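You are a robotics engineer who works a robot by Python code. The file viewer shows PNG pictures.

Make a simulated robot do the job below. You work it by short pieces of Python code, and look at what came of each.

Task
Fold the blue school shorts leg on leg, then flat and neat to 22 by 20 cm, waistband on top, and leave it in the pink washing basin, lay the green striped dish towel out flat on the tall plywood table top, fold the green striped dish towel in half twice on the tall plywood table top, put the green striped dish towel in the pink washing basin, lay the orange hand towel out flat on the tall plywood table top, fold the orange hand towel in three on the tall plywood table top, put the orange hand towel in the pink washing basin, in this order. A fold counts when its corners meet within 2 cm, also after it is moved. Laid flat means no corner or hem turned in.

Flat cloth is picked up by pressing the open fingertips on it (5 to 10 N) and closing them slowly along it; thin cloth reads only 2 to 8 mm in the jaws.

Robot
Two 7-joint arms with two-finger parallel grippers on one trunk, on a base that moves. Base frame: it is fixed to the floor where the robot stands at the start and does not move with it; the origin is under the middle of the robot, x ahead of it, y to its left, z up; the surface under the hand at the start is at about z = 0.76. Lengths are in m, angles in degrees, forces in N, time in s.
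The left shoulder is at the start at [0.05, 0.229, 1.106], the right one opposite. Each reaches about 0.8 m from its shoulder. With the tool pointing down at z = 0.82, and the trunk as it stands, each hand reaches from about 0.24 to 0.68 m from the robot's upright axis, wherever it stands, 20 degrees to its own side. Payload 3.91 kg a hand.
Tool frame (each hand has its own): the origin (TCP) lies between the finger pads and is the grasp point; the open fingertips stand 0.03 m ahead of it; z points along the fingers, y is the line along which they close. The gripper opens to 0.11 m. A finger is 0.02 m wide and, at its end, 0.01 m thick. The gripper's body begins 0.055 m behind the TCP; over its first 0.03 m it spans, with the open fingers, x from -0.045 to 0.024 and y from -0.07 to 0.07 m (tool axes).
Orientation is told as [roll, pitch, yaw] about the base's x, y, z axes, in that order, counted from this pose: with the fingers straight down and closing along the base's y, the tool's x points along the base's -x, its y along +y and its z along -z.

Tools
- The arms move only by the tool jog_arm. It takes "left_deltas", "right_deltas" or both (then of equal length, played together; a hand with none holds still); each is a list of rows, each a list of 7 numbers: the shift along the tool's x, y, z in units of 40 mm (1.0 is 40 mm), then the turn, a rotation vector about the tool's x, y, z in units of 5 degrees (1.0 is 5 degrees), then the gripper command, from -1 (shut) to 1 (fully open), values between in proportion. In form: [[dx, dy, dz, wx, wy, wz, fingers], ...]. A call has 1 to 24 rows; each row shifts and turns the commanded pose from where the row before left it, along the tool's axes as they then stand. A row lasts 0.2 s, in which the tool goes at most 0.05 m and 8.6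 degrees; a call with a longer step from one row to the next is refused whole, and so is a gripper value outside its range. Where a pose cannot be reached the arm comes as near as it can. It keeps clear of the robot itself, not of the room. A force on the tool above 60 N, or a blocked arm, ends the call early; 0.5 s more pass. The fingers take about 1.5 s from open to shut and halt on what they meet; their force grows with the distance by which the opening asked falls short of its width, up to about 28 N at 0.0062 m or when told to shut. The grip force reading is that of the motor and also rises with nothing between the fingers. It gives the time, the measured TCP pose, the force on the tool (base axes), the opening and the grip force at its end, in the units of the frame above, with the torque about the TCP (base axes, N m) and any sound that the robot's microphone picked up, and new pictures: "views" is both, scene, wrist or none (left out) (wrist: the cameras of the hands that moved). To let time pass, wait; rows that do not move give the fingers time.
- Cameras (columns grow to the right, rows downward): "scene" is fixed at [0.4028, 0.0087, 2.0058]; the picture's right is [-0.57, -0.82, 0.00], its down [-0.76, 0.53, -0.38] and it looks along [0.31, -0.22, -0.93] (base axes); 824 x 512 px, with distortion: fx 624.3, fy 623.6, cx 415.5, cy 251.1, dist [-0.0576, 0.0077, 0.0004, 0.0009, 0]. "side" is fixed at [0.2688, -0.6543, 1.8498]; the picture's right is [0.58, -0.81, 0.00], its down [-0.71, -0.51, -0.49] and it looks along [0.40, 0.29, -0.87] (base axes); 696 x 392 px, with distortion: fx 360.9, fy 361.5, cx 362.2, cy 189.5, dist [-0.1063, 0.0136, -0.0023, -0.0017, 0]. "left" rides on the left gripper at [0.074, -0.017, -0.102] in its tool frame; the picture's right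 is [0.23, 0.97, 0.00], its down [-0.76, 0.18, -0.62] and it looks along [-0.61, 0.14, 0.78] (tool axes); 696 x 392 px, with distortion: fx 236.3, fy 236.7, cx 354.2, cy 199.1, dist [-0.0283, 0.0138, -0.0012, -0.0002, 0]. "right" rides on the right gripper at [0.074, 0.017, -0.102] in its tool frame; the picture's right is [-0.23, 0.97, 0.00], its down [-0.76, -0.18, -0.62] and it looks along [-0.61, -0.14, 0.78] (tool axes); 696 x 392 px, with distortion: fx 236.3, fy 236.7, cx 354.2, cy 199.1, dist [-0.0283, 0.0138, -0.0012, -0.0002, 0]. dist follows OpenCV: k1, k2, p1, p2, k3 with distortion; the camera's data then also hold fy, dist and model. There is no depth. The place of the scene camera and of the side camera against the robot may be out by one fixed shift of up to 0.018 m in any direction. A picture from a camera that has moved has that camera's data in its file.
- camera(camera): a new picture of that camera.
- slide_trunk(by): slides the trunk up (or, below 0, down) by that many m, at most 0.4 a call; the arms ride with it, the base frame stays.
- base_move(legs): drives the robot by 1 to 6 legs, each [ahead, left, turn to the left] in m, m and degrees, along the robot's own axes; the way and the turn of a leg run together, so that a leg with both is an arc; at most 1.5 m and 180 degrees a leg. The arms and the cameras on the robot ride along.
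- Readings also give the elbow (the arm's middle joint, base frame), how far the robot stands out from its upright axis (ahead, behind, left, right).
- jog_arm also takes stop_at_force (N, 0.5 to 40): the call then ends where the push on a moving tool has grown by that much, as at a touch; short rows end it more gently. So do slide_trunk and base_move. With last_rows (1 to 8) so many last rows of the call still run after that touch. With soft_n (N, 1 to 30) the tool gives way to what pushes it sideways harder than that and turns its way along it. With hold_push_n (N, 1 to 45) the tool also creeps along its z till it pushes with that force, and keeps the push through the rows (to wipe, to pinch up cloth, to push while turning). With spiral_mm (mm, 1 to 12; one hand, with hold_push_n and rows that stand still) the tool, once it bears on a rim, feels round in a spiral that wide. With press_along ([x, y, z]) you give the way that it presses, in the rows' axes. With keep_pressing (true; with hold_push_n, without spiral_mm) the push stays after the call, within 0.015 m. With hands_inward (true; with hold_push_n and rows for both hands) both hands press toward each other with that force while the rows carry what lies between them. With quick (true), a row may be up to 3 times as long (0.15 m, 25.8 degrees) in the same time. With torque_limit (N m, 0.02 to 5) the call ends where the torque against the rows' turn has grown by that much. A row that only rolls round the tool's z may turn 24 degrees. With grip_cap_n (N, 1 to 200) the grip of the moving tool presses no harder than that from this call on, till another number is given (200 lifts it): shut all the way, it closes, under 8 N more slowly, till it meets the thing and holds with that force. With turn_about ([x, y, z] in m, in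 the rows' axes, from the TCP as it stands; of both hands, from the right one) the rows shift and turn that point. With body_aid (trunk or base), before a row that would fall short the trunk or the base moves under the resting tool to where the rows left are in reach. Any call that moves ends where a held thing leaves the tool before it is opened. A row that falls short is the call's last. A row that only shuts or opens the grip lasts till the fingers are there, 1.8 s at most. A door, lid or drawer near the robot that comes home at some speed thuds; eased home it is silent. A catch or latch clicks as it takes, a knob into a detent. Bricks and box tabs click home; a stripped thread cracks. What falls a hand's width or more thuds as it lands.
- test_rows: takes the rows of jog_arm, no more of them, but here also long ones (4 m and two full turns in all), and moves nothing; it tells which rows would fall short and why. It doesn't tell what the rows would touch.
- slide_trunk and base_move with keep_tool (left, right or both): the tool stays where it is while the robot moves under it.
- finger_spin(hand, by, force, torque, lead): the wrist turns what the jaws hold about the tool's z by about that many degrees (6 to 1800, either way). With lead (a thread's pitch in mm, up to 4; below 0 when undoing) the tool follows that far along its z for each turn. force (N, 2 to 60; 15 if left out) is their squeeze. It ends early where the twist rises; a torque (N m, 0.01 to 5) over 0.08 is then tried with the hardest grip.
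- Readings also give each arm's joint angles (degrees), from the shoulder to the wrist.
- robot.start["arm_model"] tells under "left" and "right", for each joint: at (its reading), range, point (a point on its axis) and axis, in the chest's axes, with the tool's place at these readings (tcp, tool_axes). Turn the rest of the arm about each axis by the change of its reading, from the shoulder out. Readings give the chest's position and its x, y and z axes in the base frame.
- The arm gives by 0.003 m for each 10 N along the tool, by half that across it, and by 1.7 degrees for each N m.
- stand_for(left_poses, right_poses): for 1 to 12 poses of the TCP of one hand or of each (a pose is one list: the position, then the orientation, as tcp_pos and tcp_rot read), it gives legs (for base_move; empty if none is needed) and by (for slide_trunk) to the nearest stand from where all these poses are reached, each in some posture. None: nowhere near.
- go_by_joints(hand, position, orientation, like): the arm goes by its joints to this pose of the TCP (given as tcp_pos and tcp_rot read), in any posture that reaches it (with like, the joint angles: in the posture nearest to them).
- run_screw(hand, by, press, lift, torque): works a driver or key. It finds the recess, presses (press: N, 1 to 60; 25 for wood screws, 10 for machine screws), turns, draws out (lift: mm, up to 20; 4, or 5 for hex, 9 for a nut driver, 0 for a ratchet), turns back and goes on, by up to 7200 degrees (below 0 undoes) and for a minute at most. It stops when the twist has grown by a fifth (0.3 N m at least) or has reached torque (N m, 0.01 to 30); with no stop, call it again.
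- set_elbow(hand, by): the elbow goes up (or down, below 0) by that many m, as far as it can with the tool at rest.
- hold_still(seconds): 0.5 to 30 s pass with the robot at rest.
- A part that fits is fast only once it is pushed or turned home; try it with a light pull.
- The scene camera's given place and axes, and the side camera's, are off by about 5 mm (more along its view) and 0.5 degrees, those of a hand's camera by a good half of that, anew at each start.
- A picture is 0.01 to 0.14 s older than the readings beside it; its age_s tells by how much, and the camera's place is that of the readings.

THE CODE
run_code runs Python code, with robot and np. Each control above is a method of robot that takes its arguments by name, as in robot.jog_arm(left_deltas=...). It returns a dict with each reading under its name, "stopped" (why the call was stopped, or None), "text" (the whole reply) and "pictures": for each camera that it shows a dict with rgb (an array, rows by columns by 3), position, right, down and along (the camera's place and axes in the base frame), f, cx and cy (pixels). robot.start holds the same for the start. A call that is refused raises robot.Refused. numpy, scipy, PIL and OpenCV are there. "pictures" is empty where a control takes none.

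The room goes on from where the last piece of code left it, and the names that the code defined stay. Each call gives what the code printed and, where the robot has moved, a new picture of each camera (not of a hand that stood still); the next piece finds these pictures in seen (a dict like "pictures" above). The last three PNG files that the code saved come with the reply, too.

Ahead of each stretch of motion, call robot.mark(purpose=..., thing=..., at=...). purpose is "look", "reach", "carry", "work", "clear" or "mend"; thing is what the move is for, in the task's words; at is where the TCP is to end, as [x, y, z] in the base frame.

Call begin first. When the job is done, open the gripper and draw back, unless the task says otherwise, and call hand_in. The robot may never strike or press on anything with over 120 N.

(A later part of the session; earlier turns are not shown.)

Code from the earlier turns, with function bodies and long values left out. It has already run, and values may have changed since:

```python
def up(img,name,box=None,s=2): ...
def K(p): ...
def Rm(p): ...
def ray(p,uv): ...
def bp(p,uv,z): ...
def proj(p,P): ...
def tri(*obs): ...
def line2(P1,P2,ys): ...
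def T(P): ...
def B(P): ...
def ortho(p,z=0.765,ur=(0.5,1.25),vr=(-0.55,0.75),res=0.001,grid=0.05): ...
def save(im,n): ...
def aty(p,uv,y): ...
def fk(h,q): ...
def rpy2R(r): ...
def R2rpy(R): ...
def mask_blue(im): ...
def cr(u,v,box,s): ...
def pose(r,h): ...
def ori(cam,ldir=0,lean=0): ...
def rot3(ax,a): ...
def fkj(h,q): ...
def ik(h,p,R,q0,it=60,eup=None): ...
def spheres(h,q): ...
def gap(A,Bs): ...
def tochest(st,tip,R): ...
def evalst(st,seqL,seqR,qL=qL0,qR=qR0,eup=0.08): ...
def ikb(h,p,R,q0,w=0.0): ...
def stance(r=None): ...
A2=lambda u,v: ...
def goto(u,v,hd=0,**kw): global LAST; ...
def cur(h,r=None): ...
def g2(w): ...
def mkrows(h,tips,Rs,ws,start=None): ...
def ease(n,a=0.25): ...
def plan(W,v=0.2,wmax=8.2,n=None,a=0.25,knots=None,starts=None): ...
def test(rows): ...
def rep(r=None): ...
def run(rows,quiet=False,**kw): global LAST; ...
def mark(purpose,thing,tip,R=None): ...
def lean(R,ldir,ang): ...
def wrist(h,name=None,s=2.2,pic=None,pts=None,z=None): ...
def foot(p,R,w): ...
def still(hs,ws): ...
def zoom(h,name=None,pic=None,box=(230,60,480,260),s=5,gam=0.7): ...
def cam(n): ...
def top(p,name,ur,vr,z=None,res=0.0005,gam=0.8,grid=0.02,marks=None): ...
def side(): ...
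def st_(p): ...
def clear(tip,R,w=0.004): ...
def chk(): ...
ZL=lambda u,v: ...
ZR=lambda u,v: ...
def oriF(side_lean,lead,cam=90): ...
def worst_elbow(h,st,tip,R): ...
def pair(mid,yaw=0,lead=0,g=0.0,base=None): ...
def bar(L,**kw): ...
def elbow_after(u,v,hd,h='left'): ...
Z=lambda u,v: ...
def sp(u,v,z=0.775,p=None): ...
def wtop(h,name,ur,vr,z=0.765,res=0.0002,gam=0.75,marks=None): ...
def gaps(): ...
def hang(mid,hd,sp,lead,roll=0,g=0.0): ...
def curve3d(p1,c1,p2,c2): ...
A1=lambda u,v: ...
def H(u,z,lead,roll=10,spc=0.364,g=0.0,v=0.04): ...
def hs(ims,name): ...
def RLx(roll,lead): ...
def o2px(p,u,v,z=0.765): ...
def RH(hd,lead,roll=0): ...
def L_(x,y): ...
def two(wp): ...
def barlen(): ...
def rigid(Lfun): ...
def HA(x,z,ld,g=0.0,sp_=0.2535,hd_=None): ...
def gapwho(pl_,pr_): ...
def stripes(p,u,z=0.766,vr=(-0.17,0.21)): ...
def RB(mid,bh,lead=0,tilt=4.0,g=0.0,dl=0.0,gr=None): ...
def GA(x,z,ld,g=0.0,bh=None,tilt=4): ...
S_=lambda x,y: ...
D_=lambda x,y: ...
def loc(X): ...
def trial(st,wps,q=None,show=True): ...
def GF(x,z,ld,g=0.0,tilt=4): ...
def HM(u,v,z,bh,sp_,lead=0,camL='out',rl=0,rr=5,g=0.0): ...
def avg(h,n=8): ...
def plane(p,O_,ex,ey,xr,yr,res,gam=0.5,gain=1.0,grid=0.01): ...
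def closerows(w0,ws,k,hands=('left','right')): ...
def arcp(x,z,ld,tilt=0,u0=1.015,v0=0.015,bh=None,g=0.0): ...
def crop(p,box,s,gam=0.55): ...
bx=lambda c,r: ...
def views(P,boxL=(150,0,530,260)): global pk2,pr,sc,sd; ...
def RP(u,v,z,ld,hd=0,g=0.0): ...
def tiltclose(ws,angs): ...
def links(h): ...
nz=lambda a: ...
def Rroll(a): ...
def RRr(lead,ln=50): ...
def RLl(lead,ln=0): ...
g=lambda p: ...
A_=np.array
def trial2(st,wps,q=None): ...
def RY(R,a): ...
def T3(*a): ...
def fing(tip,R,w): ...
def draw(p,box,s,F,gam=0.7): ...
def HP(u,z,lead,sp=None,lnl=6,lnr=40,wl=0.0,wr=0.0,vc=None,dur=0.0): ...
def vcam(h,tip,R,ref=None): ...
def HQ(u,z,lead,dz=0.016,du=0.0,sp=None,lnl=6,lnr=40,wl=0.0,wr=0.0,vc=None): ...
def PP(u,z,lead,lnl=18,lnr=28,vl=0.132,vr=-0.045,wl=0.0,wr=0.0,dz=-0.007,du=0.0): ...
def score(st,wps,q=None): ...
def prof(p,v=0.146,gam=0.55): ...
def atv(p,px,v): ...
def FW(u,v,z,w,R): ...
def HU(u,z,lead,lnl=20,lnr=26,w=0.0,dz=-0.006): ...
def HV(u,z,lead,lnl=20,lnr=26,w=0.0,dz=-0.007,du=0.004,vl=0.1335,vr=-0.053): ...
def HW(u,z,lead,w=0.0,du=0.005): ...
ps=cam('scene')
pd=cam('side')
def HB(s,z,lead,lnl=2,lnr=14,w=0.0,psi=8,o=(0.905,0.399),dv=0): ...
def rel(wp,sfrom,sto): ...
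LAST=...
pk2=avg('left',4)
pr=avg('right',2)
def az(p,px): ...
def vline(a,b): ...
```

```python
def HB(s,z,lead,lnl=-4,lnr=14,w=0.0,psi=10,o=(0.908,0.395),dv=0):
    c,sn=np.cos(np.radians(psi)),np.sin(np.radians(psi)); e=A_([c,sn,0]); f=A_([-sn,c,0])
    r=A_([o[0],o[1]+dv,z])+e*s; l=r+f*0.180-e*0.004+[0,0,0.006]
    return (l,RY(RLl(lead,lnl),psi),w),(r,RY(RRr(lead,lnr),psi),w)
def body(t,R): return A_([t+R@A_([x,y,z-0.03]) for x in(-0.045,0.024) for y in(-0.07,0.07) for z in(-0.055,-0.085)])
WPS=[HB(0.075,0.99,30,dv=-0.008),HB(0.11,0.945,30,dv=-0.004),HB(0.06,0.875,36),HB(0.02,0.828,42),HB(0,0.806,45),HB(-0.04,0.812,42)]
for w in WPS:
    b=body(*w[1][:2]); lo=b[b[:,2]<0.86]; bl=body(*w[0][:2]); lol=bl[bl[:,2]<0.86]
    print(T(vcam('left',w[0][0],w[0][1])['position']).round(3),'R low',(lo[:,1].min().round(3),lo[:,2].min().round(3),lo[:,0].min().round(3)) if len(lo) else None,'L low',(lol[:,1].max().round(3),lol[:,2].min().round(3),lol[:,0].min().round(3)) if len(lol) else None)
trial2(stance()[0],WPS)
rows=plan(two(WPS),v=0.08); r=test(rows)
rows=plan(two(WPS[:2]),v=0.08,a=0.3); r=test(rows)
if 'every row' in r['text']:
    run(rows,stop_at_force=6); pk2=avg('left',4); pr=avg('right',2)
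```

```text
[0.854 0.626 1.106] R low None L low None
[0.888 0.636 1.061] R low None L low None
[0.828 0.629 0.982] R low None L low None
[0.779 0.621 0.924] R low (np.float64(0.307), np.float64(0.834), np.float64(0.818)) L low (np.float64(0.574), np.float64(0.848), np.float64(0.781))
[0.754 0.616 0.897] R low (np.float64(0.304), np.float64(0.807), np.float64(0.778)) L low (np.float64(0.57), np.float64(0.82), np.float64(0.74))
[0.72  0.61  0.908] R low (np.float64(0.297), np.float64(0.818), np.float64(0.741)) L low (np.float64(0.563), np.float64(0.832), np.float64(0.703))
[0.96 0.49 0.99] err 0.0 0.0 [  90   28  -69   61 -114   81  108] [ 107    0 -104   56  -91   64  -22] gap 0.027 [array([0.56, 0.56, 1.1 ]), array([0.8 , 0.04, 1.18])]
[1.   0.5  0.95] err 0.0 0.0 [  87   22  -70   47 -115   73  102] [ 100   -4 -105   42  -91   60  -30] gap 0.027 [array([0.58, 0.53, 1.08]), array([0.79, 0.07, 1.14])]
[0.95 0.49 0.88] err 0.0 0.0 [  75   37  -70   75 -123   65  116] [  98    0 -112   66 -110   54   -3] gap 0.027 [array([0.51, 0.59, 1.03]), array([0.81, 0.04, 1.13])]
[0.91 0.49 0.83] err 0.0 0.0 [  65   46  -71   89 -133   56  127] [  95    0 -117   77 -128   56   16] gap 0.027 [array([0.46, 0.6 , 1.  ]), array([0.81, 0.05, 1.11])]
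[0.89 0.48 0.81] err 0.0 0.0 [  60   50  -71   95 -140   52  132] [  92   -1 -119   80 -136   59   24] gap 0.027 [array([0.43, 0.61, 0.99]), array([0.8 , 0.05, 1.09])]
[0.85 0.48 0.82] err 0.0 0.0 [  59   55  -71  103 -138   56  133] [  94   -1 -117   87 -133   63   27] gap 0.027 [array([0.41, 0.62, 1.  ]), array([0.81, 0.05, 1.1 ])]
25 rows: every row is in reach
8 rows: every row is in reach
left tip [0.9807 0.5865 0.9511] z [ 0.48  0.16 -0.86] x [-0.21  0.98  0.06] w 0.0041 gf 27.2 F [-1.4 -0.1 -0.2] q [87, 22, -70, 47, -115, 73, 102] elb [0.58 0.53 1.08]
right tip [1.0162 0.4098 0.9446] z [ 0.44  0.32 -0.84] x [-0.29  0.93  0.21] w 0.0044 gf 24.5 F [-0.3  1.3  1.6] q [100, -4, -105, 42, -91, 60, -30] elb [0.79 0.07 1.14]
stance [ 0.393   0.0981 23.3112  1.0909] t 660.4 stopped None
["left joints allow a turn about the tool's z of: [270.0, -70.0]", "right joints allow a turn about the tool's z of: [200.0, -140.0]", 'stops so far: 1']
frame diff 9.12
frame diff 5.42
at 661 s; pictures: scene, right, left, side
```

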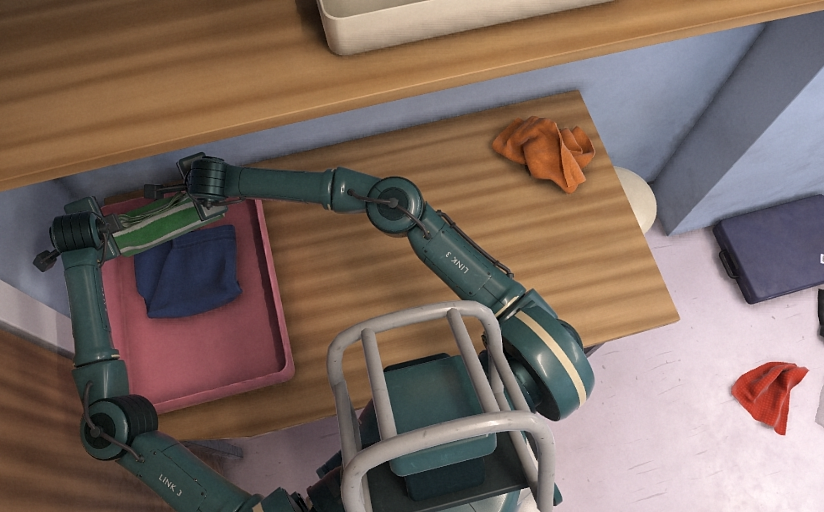

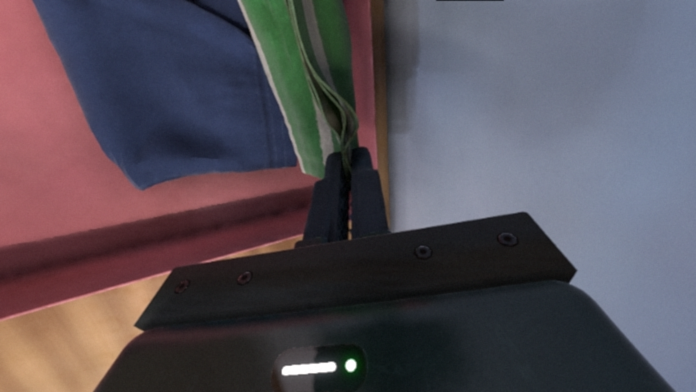

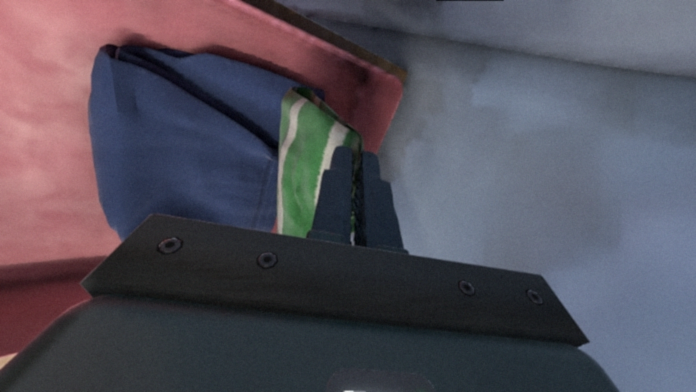

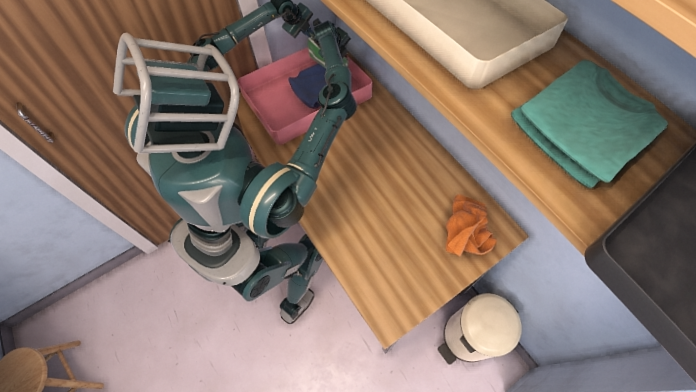

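```python
def HB(s,z,lead,lnl=-4,lnr=10,w=0.0,psi=6,o=(0.900,0.401),dv=0):
    c,sn=np.cos(np.radians(psi)),np.sin(np.radians(psi)); e=A_([c,sn,0]); f=A_([-sn,c,0])
    r=A_([o[0],o[1]+dv,z])+e*s; l=r+f*0.180-e*0.004+[0,0,0.006]
    return (l,RY(RLl(lead,lnl),psi),w),(r,RY(RRr(lead,lnr),psi),w)
WPS=[HB(0.112,0.93,29,-4,13,psi=8,dv=-0.004),HB(0.08,0.90,29,-4,12,psi=7,dv=-0.003),HB(0.035,0.857,30,-4,11,dv=-0.001),HB(0.008,0.824,30),HB(0,0.808,30)]
for w in WPS+[HB(-0.04,0.812,26)]:
    b=body(*w[1][:2]); lo=b[b[:,2]<0.855]
    print(T(vcam('left',w[0][0],w[0][1])['position']).round(3),'R low',(lo[:,1].min().round(3),lo[:,2].min().round(3),lo[:,0].min().round(3)) if len(lo) else None)
rows=plan(two(WPS),v=0.07,a=0.2); gaps(); r=test(rows)
if 'every row' in r['text']:
    run(rows,stop_at_force=6); pk2=avg('left',4); pr=avg('right',2)
```

```text
[0.892 0.643 1.047] R low None
[0.865 0.64  1.017] R low None
[0.823 0.638 0.973] R low None
[0.796 0.636 0.94 ] R low (np.float64(0.333), np.float64(0.855), np.float64(0.816))
[0.788 0.635 0.924] R low (np.float64(0.332), np.float64(0.839), np.float64(0.795))
[0.756 0.632 0.934] R low (np.float64(0.328), np.float64(0.85), np.float64(0.771))
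gap min 0.016 ik err 0.0 end q [  68.   44.  -72.   82. -120.   63.  113.] [  95.   -6. -117.   69. -108.   58.   11.]
14 rows: every row is in reach
left tip [0.8774 0.5798 0.8144] z [ 0.48  0.12 -0.87] x [-0.14  0.99  0.06] w 0.0041 gf 27.1 F [-1.6  0.1  0.3] q [68, 44, -72, 82, -120, 64, 113] elb [0.47 0.6  1.01]
right tip [0.8999 0.4014 0.8079] z [ 0.47  0.22 -0.85] x [-0.19  0.97  0.15] w 0.0044 gf 24.3 F [0.  1.1 1.7] q [95, -6, -117, 68, -108, 59, 10] elb [0.79 0.07 1.11]
stance [ 0.393   0.0981 23.3055  1.0909] t 668.7 stopped None
["left joints allow a turn about the tool's z of: [290.0, -60.0]", "right joints allow a turn about the tool's z of: [190.0, -180.0]", 'stops so far: 1']
frame diff 8.75
frame diff 5.44
at 669 s; pictures: scene, right, left, side
```

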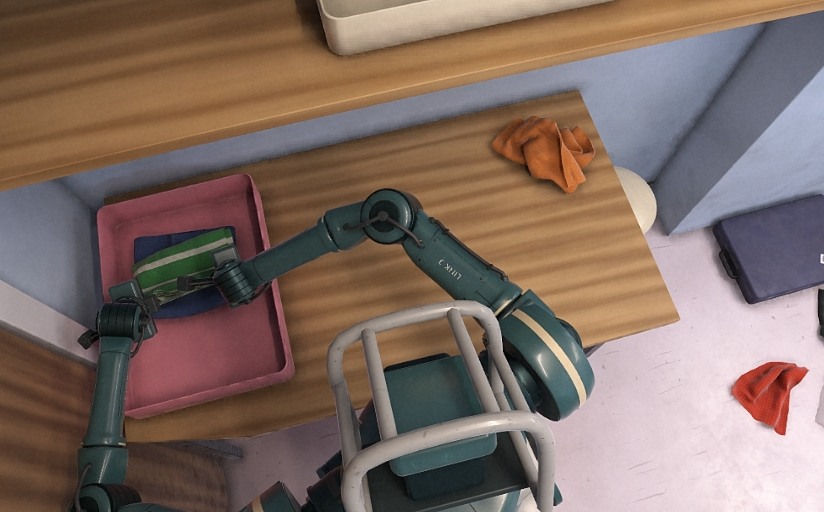

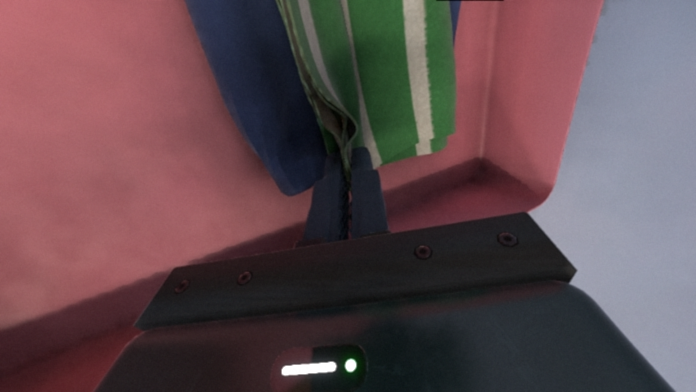

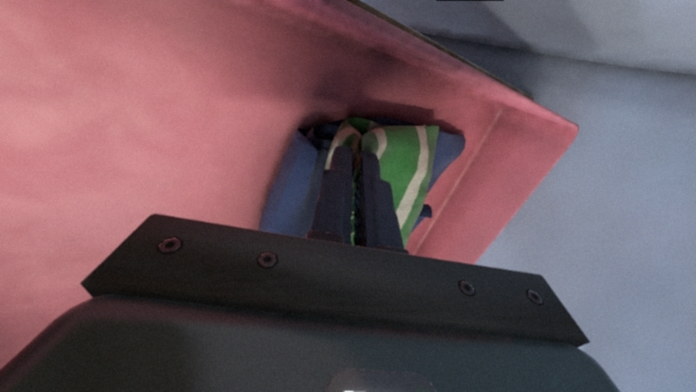

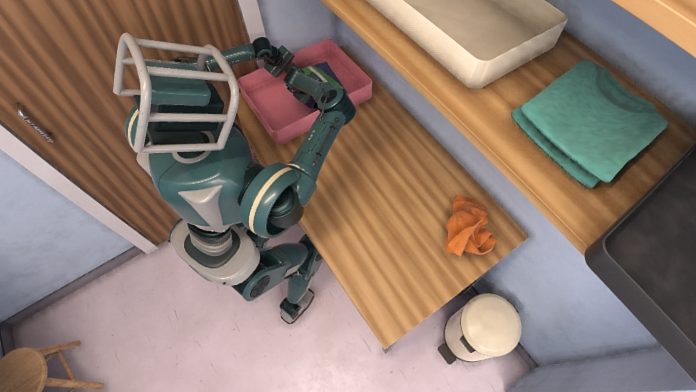

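```python
sc=avg('scene',4); top(sc,'a.png',(0.80,1.08),(0.33,0.65),res=0.0004,z=0.797)
hs([crop(pk2,(280,90,480,230),4,0.5),crop(pr,(270,70,470,210),4,0.6)],'b.png')
print(atv(pr,(455,133),0.378),atv(pk2,(438,126),0.607),atv(pk2,(355,119),0.598))
```

```text
frame diff 1.63
[1.0772 0.378  0.7321] [0.9809 0.607  0.7853] [0.8915 0.598  0.7823]
at 669 s; pictures: a.png, b.png
```

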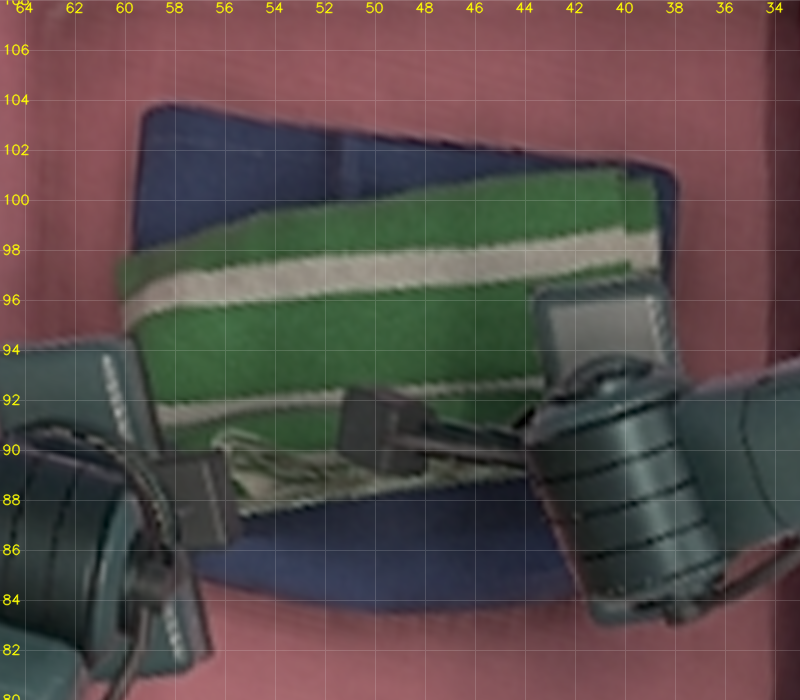

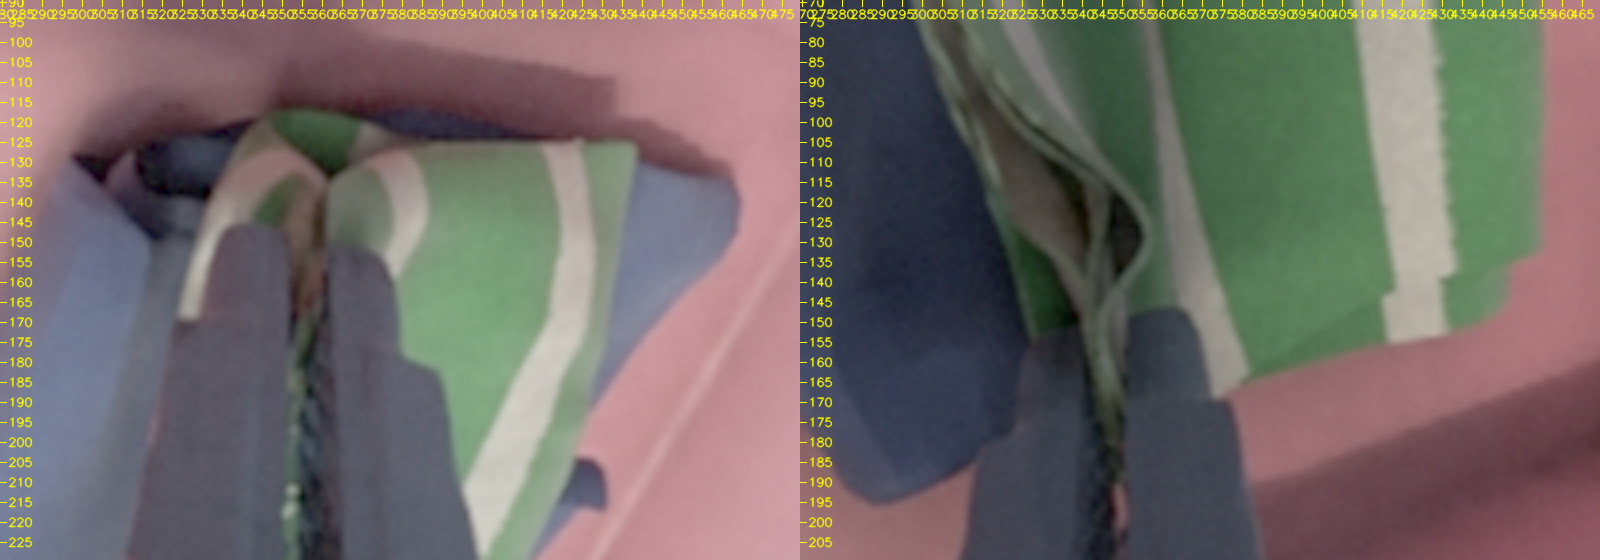

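```python
w=HB(-0.012,0.797,33); w=((w[0][0]+[0,0,-0.004],w[0][1],0.0),w[1])
rows=plan(two([w]),v=0.03,a=0.2); r=test(rows)
if 'every row' in r['text']:
    run(rows,stop_at_force=4); pk2=avg('left',4); pr=avg('right',2)
    hs([crop(pk2,(280,90,480,230),4,0.5),crop(pr,(270,70,470,210),4,0.6)],'b.png')
    sc=avg('scene',4); top(sc,'a.png',(0.80,1.08),(0.33,0.65),res=0.0004,z=0.79)
```

```text
4 rows: every row is in reach
left tip [0.8656 0.5783 0.7997] z [ 0.54  0.13 -0.83] x [-0.14  0.99  0.06] w 0.0041 gf 27.6 F [-1.3  0.3  0.4] q [64, 47, -72, 87, -125, 59, 117] elb [0.45 0.61 1.  ]
right tip [0.8881 0.4001 0.798 ] z [ 0.51  0.23 -0.83] x [-0.2   0.97  0.15] w 0.0044 gf 23.9 F [-0.2  1.3  2.5] q [96, -7, -120, 72, -113, 58, 18] elb [0.79 0.08 1.11]
stance [ 0.3927  0.098  23.3055  1.0918] t 670.1 stopped None
["left joints allow a turn about the tool's z of: [310.0, -60.0]", "right joints allow a turn about the tool's z of: [180.0, -190.0]", 'stops so far: 1']
frame diff 3.15
frame diff 2.2
frame diff 1.63
at 670 s; pictures: scene, right, left, side, b.png, a.png
```

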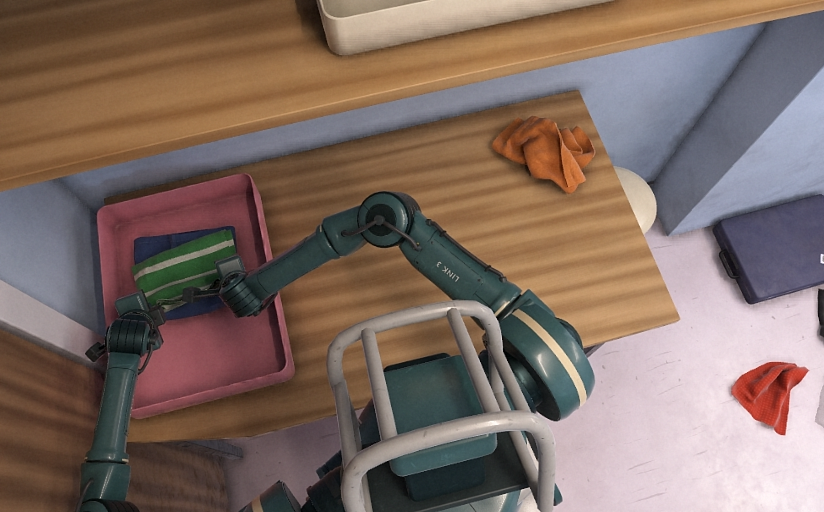

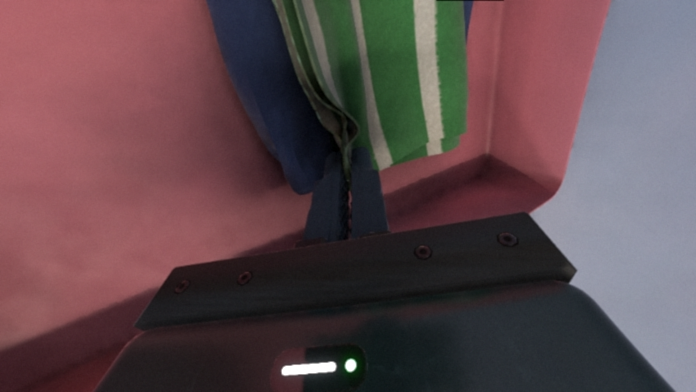

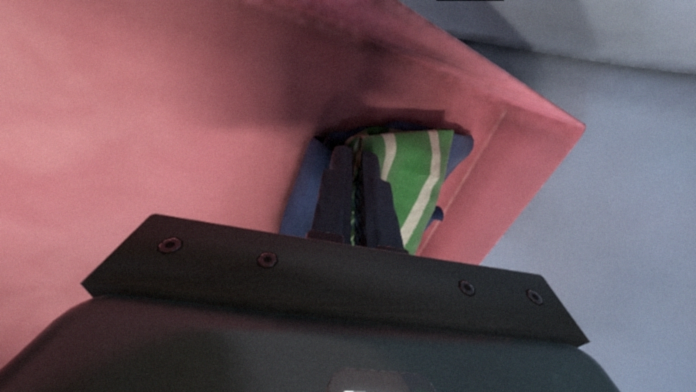

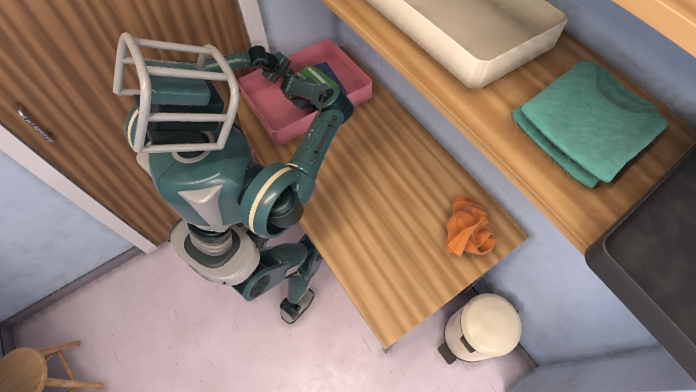

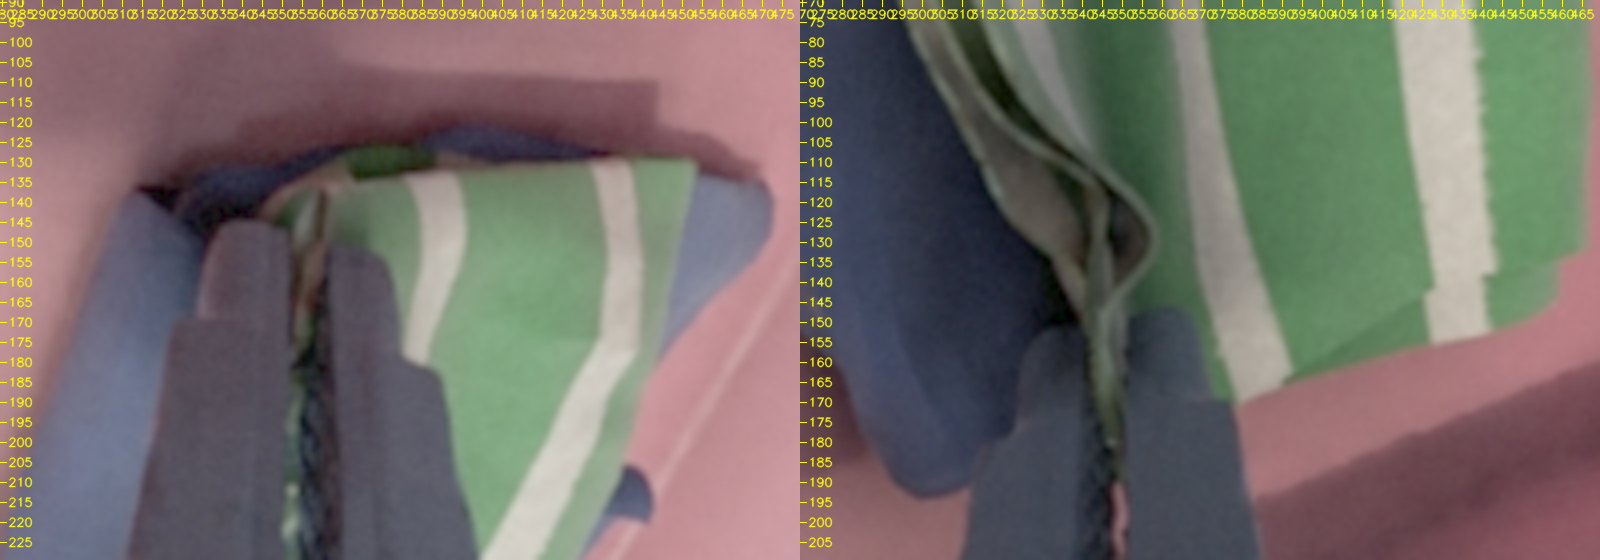

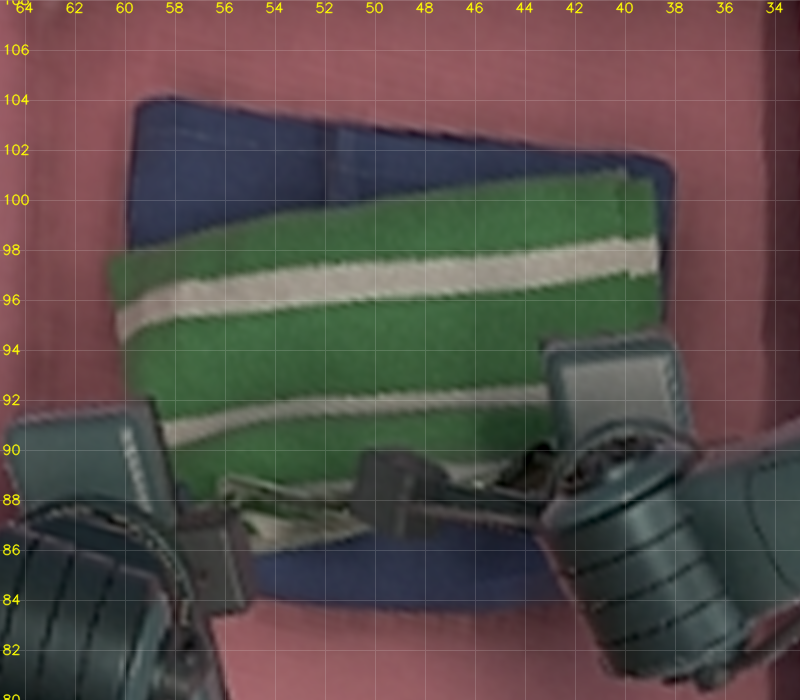

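```python
def lo(w,dz=-0.004,dv=0): return ((w[0][0]+[0,dv,dz],w[0][1],w[0][2]),w[1])
WPS=[lo(HB(-0.009,0.80,32,w=0.014)),lo(HB(-0.027,0.802,27,w=0.022),dv=-0.001),lo(HB(-0.049,0.809,23,w=0.03),dv=-0.003),lo(HB(-0.056,0.855,20,-4,14,w=0.05,dv=-0.012),dv=-0.003)]
for w in WPS:
    b=body(*w[1][:2]); l_=b[b[:,2]<0.855]
    print(T(vcam('left',w[0][0],w[0][1])['position']).round(3),'R low',(l_[:,1].min().round(3),l_[:,2].min().round(3)) if len(l_) else None)
trial2(stance()[0],WPS)
rows=plan(two(WPS),v=0.07,a=0.1,knots=[0,0.22,0.48,0.74,1],n=14); gaps(); r=test(rows)
if 'every row' in r['text']:
    mark('clear','green striped dish towel',WPS[-1][1][0],WPS[-1][1][1]); run(rows,stop_at_force=7); PL_A=pk2=avg('left',4); PR_A=pr=avg('right',4)
    hs([crop(pk2,(280,40,480,200),4,0.5),crop(pr,(300,60,500,220),4,0.6)],'b.png')
    sc=avg('scene',4); top(sc,'a.png',(0.80,1.08),(0.33,0.65),res=0.0004,z=0.79)
```

```text
[0.775 0.634 0.909] R low (np.float64(0.324), np.float64(0.827))
[0.767 0.632 0.918] R low (np.float64(0.329), np.float64(0.838))
[0.753 0.629 0.93 ] R low (np.float64(0.327), np.float64(0.852))
[0.752 0.616 0.98 ] R low None
[0.88 0.49 0.8 ] err 0.0 0.0 [  65   46  -72   86 -123   60  116] [  96   -7 -120   71 -111   58   16] gap 0.016 [array([0.46, 0.6 , 1.  ]), array([0.79, 0.08, 1.11])]
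[0.86 0.49 0.8 ] err 0.0 0.0 [  67   47  -72   87 -120   66  115] [  96   -6 -117   72 -106   59   13] gap 0.015 [array([0.46, 0.61, 1.01]), array([0.79, 0.07, 1.11])]
[0.84 0.48 0.81] err 0.0 0.0 [  68   48  -72   90 -117   71  115] [  97   -5 -115   74 -103   61   12] gap 0.013 [array([0.45, 0.61, 1.01]), array([0.79, 0.07, 1.12])]
[0.83 0.47 0.86] err 0.0 0.0 [  73   48  -71   92 -113   80  116] [ 101    2 -111   83  -99   60   11] gap 0.024 [array([0.46, 0.61, 1.03]), array([0.81, 0.04, 1.14])]
gap min 0.014 ik err 0.0 end q [  73.   48.  -71.   92. -113.   80.  116.] [ 101.    2. -111.   83.  -99.   60.   11.]
14 rows: every row is in reach
left tip [0.8209 0.5588 0.8563] z [ 0.33  0.11 -0.94] x [-0.13  0.99  0.07] w 0.0496 gf 0.1 F [-1.3  1.5  0. ] q [74, 48, -72, 92, -113, 80, 116] elb [0.46 0.61 1.03]
right tip [0.8434 0.383  0.8539] z [ 0.31  0.27 -0.91] x [-0.18  0.96  0.22] w 0.0507 gf 0.1 F [0.3 0.1 1.3] q [101, 2, -110, 83, -99, 61, 12] elb [0.81 0.04 1.14]
stance [ 0.3928  0.098  23.3112  1.0902] t 675.8 stopped None
["left joints allow a turn about the tool's z of: [290.0, -60.0]", "right joints allow a turn about the tool's z of: [190.0, -180.0]", 'stops so far: 1']
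frame diff 2.82
frame diff 3.9
frame diff 1.62
at 676 s; pictures: scene, right, left, side, b.png, a.png
```

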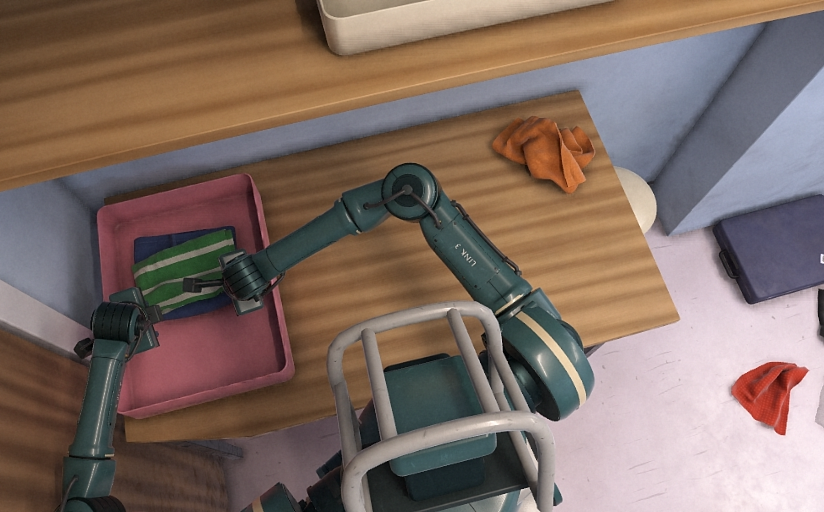

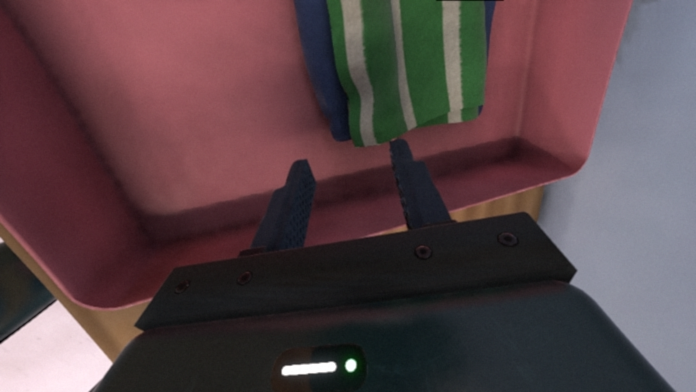

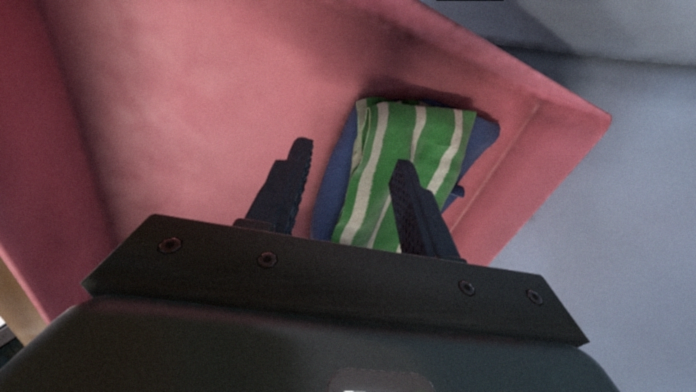

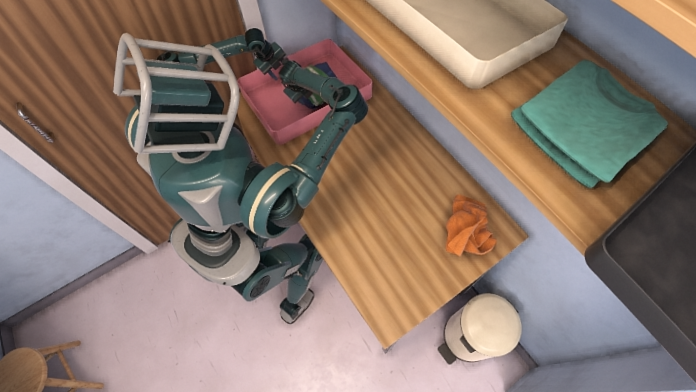

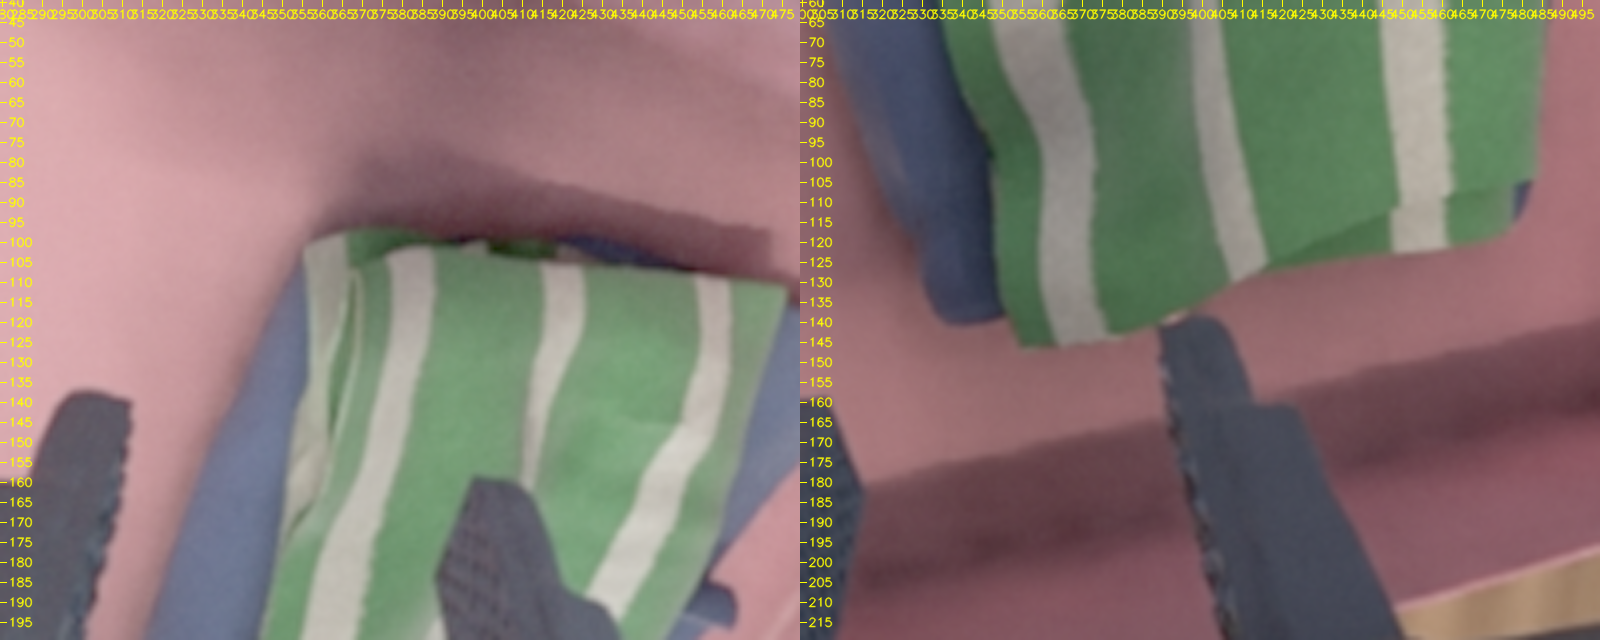

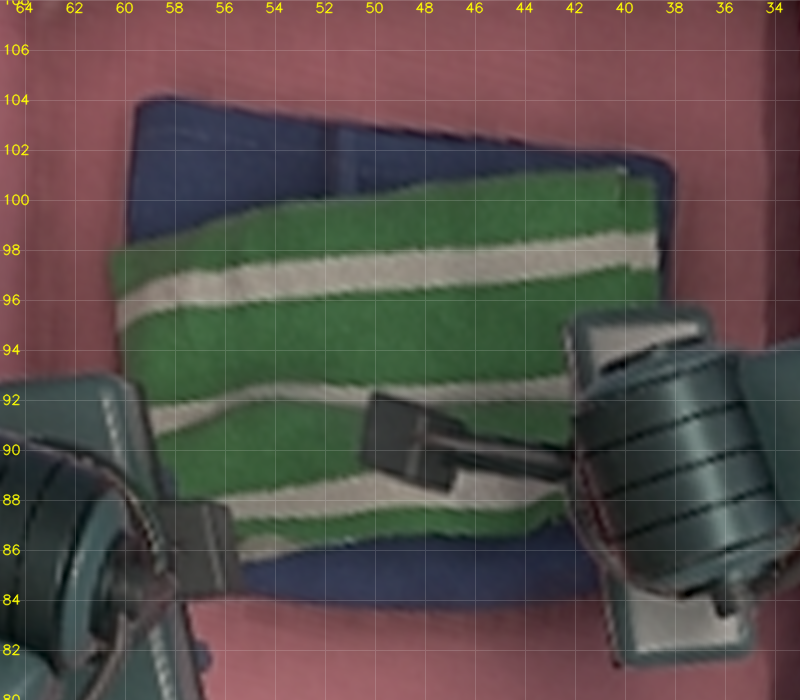

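```python
Rv=lean(lean(ori(185),180,22),-90,8)
W={'right':[(A_([0.845,0.385,0.85]),lean(lean(ori(140),180,20),-90,11),0.07),(A_([0.86,0.385,0.845]),Rv,0.08)],
   'left':[(A_([0.83,0.553,0.885]),RY(RLl(18,-4),6),0.05),(A_([0.84,0.55,0.91]),RY(RLl(16,-4),6),0.05)]}
print(T(vcam('right',W['right'][-1][0],Rv)['position']),proj(vcam('right',W['right'][-1][0],Rv),B([0.872,0.385,0.79])))
b=body(W['right'][-1][0],Rv); print(b[b[:,2].argsort()][:2])
rows=plan(W,v=0.1); gaps(); r=test(rows)
if 'every row' in r['text']:
    mark('look','green striped dish towel',W['right'][-1][0],Rv); run(rows,stop_at_force=8); PR_B=pr=avg('right',8)
    px=np.array(proj(pr,B([0.872,0.39,0.79]))).ravel(); x,y=int(px[0]),int(px[1]); save(crop(pr,(x-50,max(0,y-35),x+40,y+35),12,0.5),'a.png')
```

```text
[0.7408 0.3823 0.9398] [[343.7244 120.1197]]
[[0.8116 0.3038 0.9064]
 [0.8003 0.4426 0.9213]]
gap min 0.02 ik err 0.0 end q [  81.   41.  -71.   85. -108.   89.  113.] [ 102.   -6. -115.   73.  -95.   66.  -78.]
13 rows: every row is in reach
left tip [0.8395 0.5499 0.9092] z [ 0.27  0.1  -0.96] x [-0.13  0.99  0.07] w 0.0496 gf 0.0 F [-1.3  1.5 -0.3] q [81, 42, -71, 85, -108, 89, 114] elb [0.5  0.6  1.06]
right tip [0.8603 0.3842 0.8445] z [ 0.37  0.14 -0.92] x [-0.92 -0.04 -0.38] w 0.0796 gf 0.0 F [-0.1 -0.   1.2] q [102, -6, -115, 73, -94, 65, -79] elb [0.79 0.07 1.15]
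stance [ 0.3929  0.0981 23.3055  1.091 ] t 679.0 stopped None
["left joints allow a turn about the tool's z of: [280.0, -60.0]", "right joints allow a turn about the tool's z of: [250.0, -90.0]", 'stops so far: 1']
frame diff 5.51
at 679 s; pictures: scene, right, left, side, a.png
```

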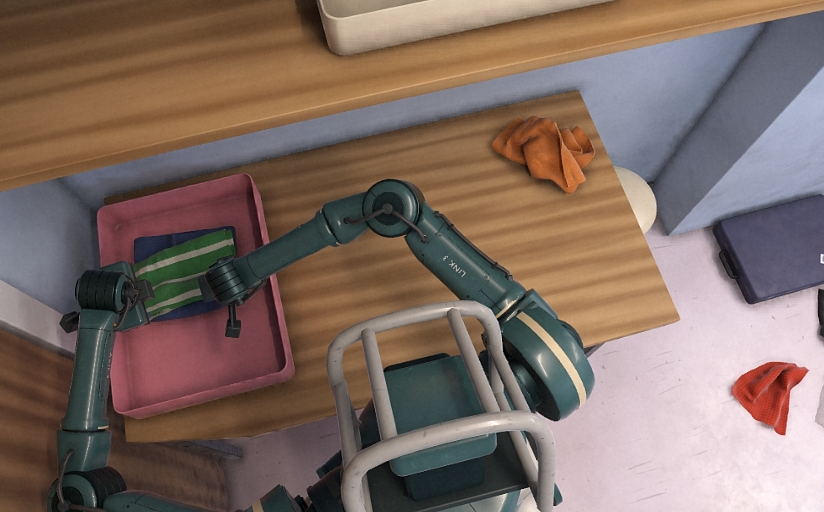

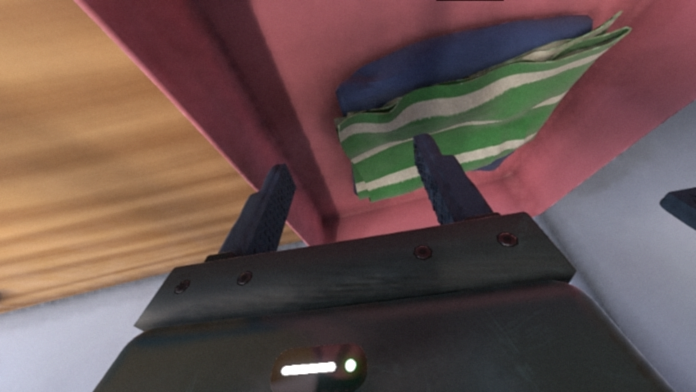

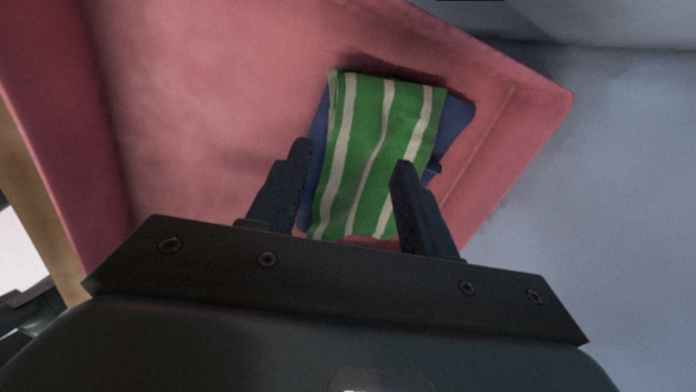

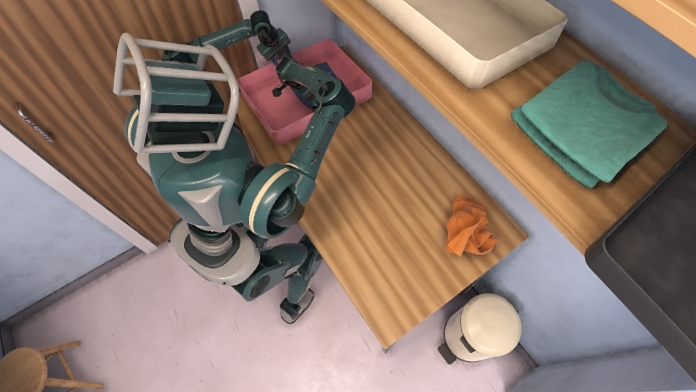

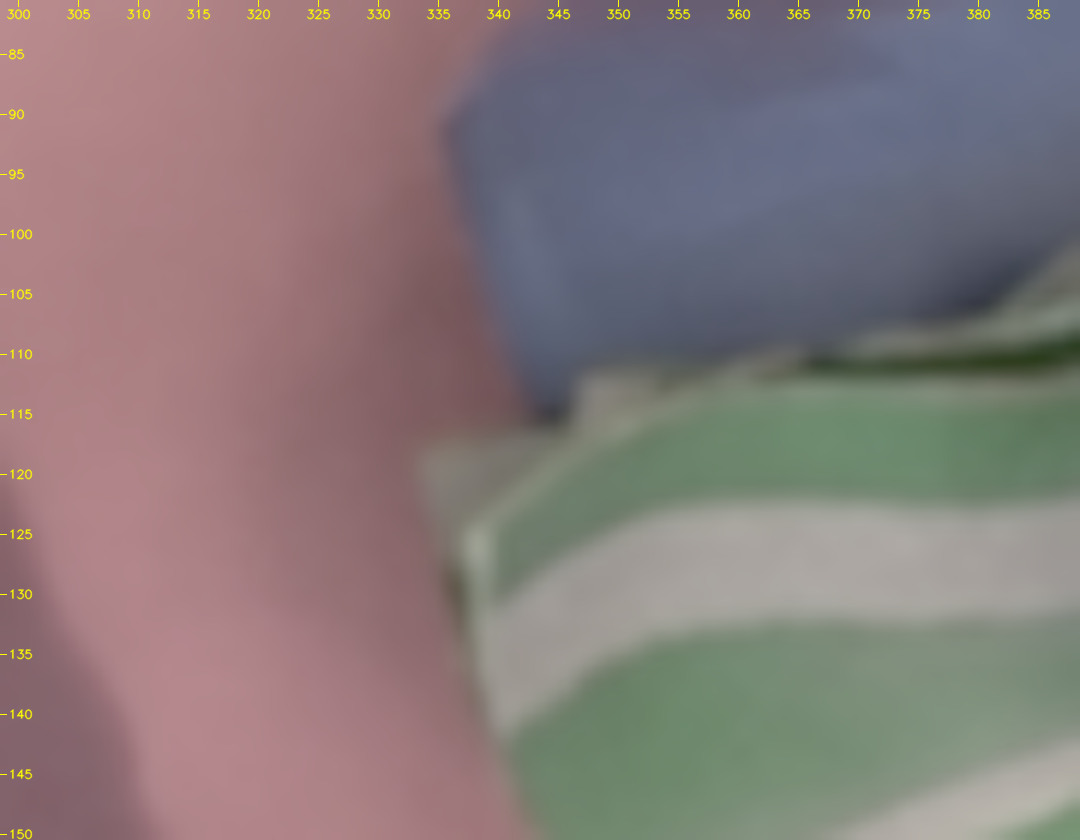

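```python
SO=avg('scene',12); DO=avg('side',12)
save(crop(SO,(482,105,607,203),9,0.8),'a.png'); save(crop(DO,(435,185,510,265),12,0.8),'b.png')
print('L1',[T(tri((PR_A,(354,146)),(PR_B,(339.5,125)))[0])], tri((PR_A,(354,146)),(PR_B,(339.5,125)))[1])
print('crease ends',T(tri((PL_A,(355.5,101)),(pk2,(329,73)))[0]),T(tri((PL_A,(367.5,106)),(pk2,(338,76)))[0]))
```

```text
frame diff 1.63
frame diff 0.81
L1 [array([0.8581, 0.3827, 0.8115])] [0.0022, 0.0022]
crease ends [0.7517 0.6157 0.98  ] [0.7517 0.6157 0.98  ]
at 679 s; pictures: a.png, b.png
```

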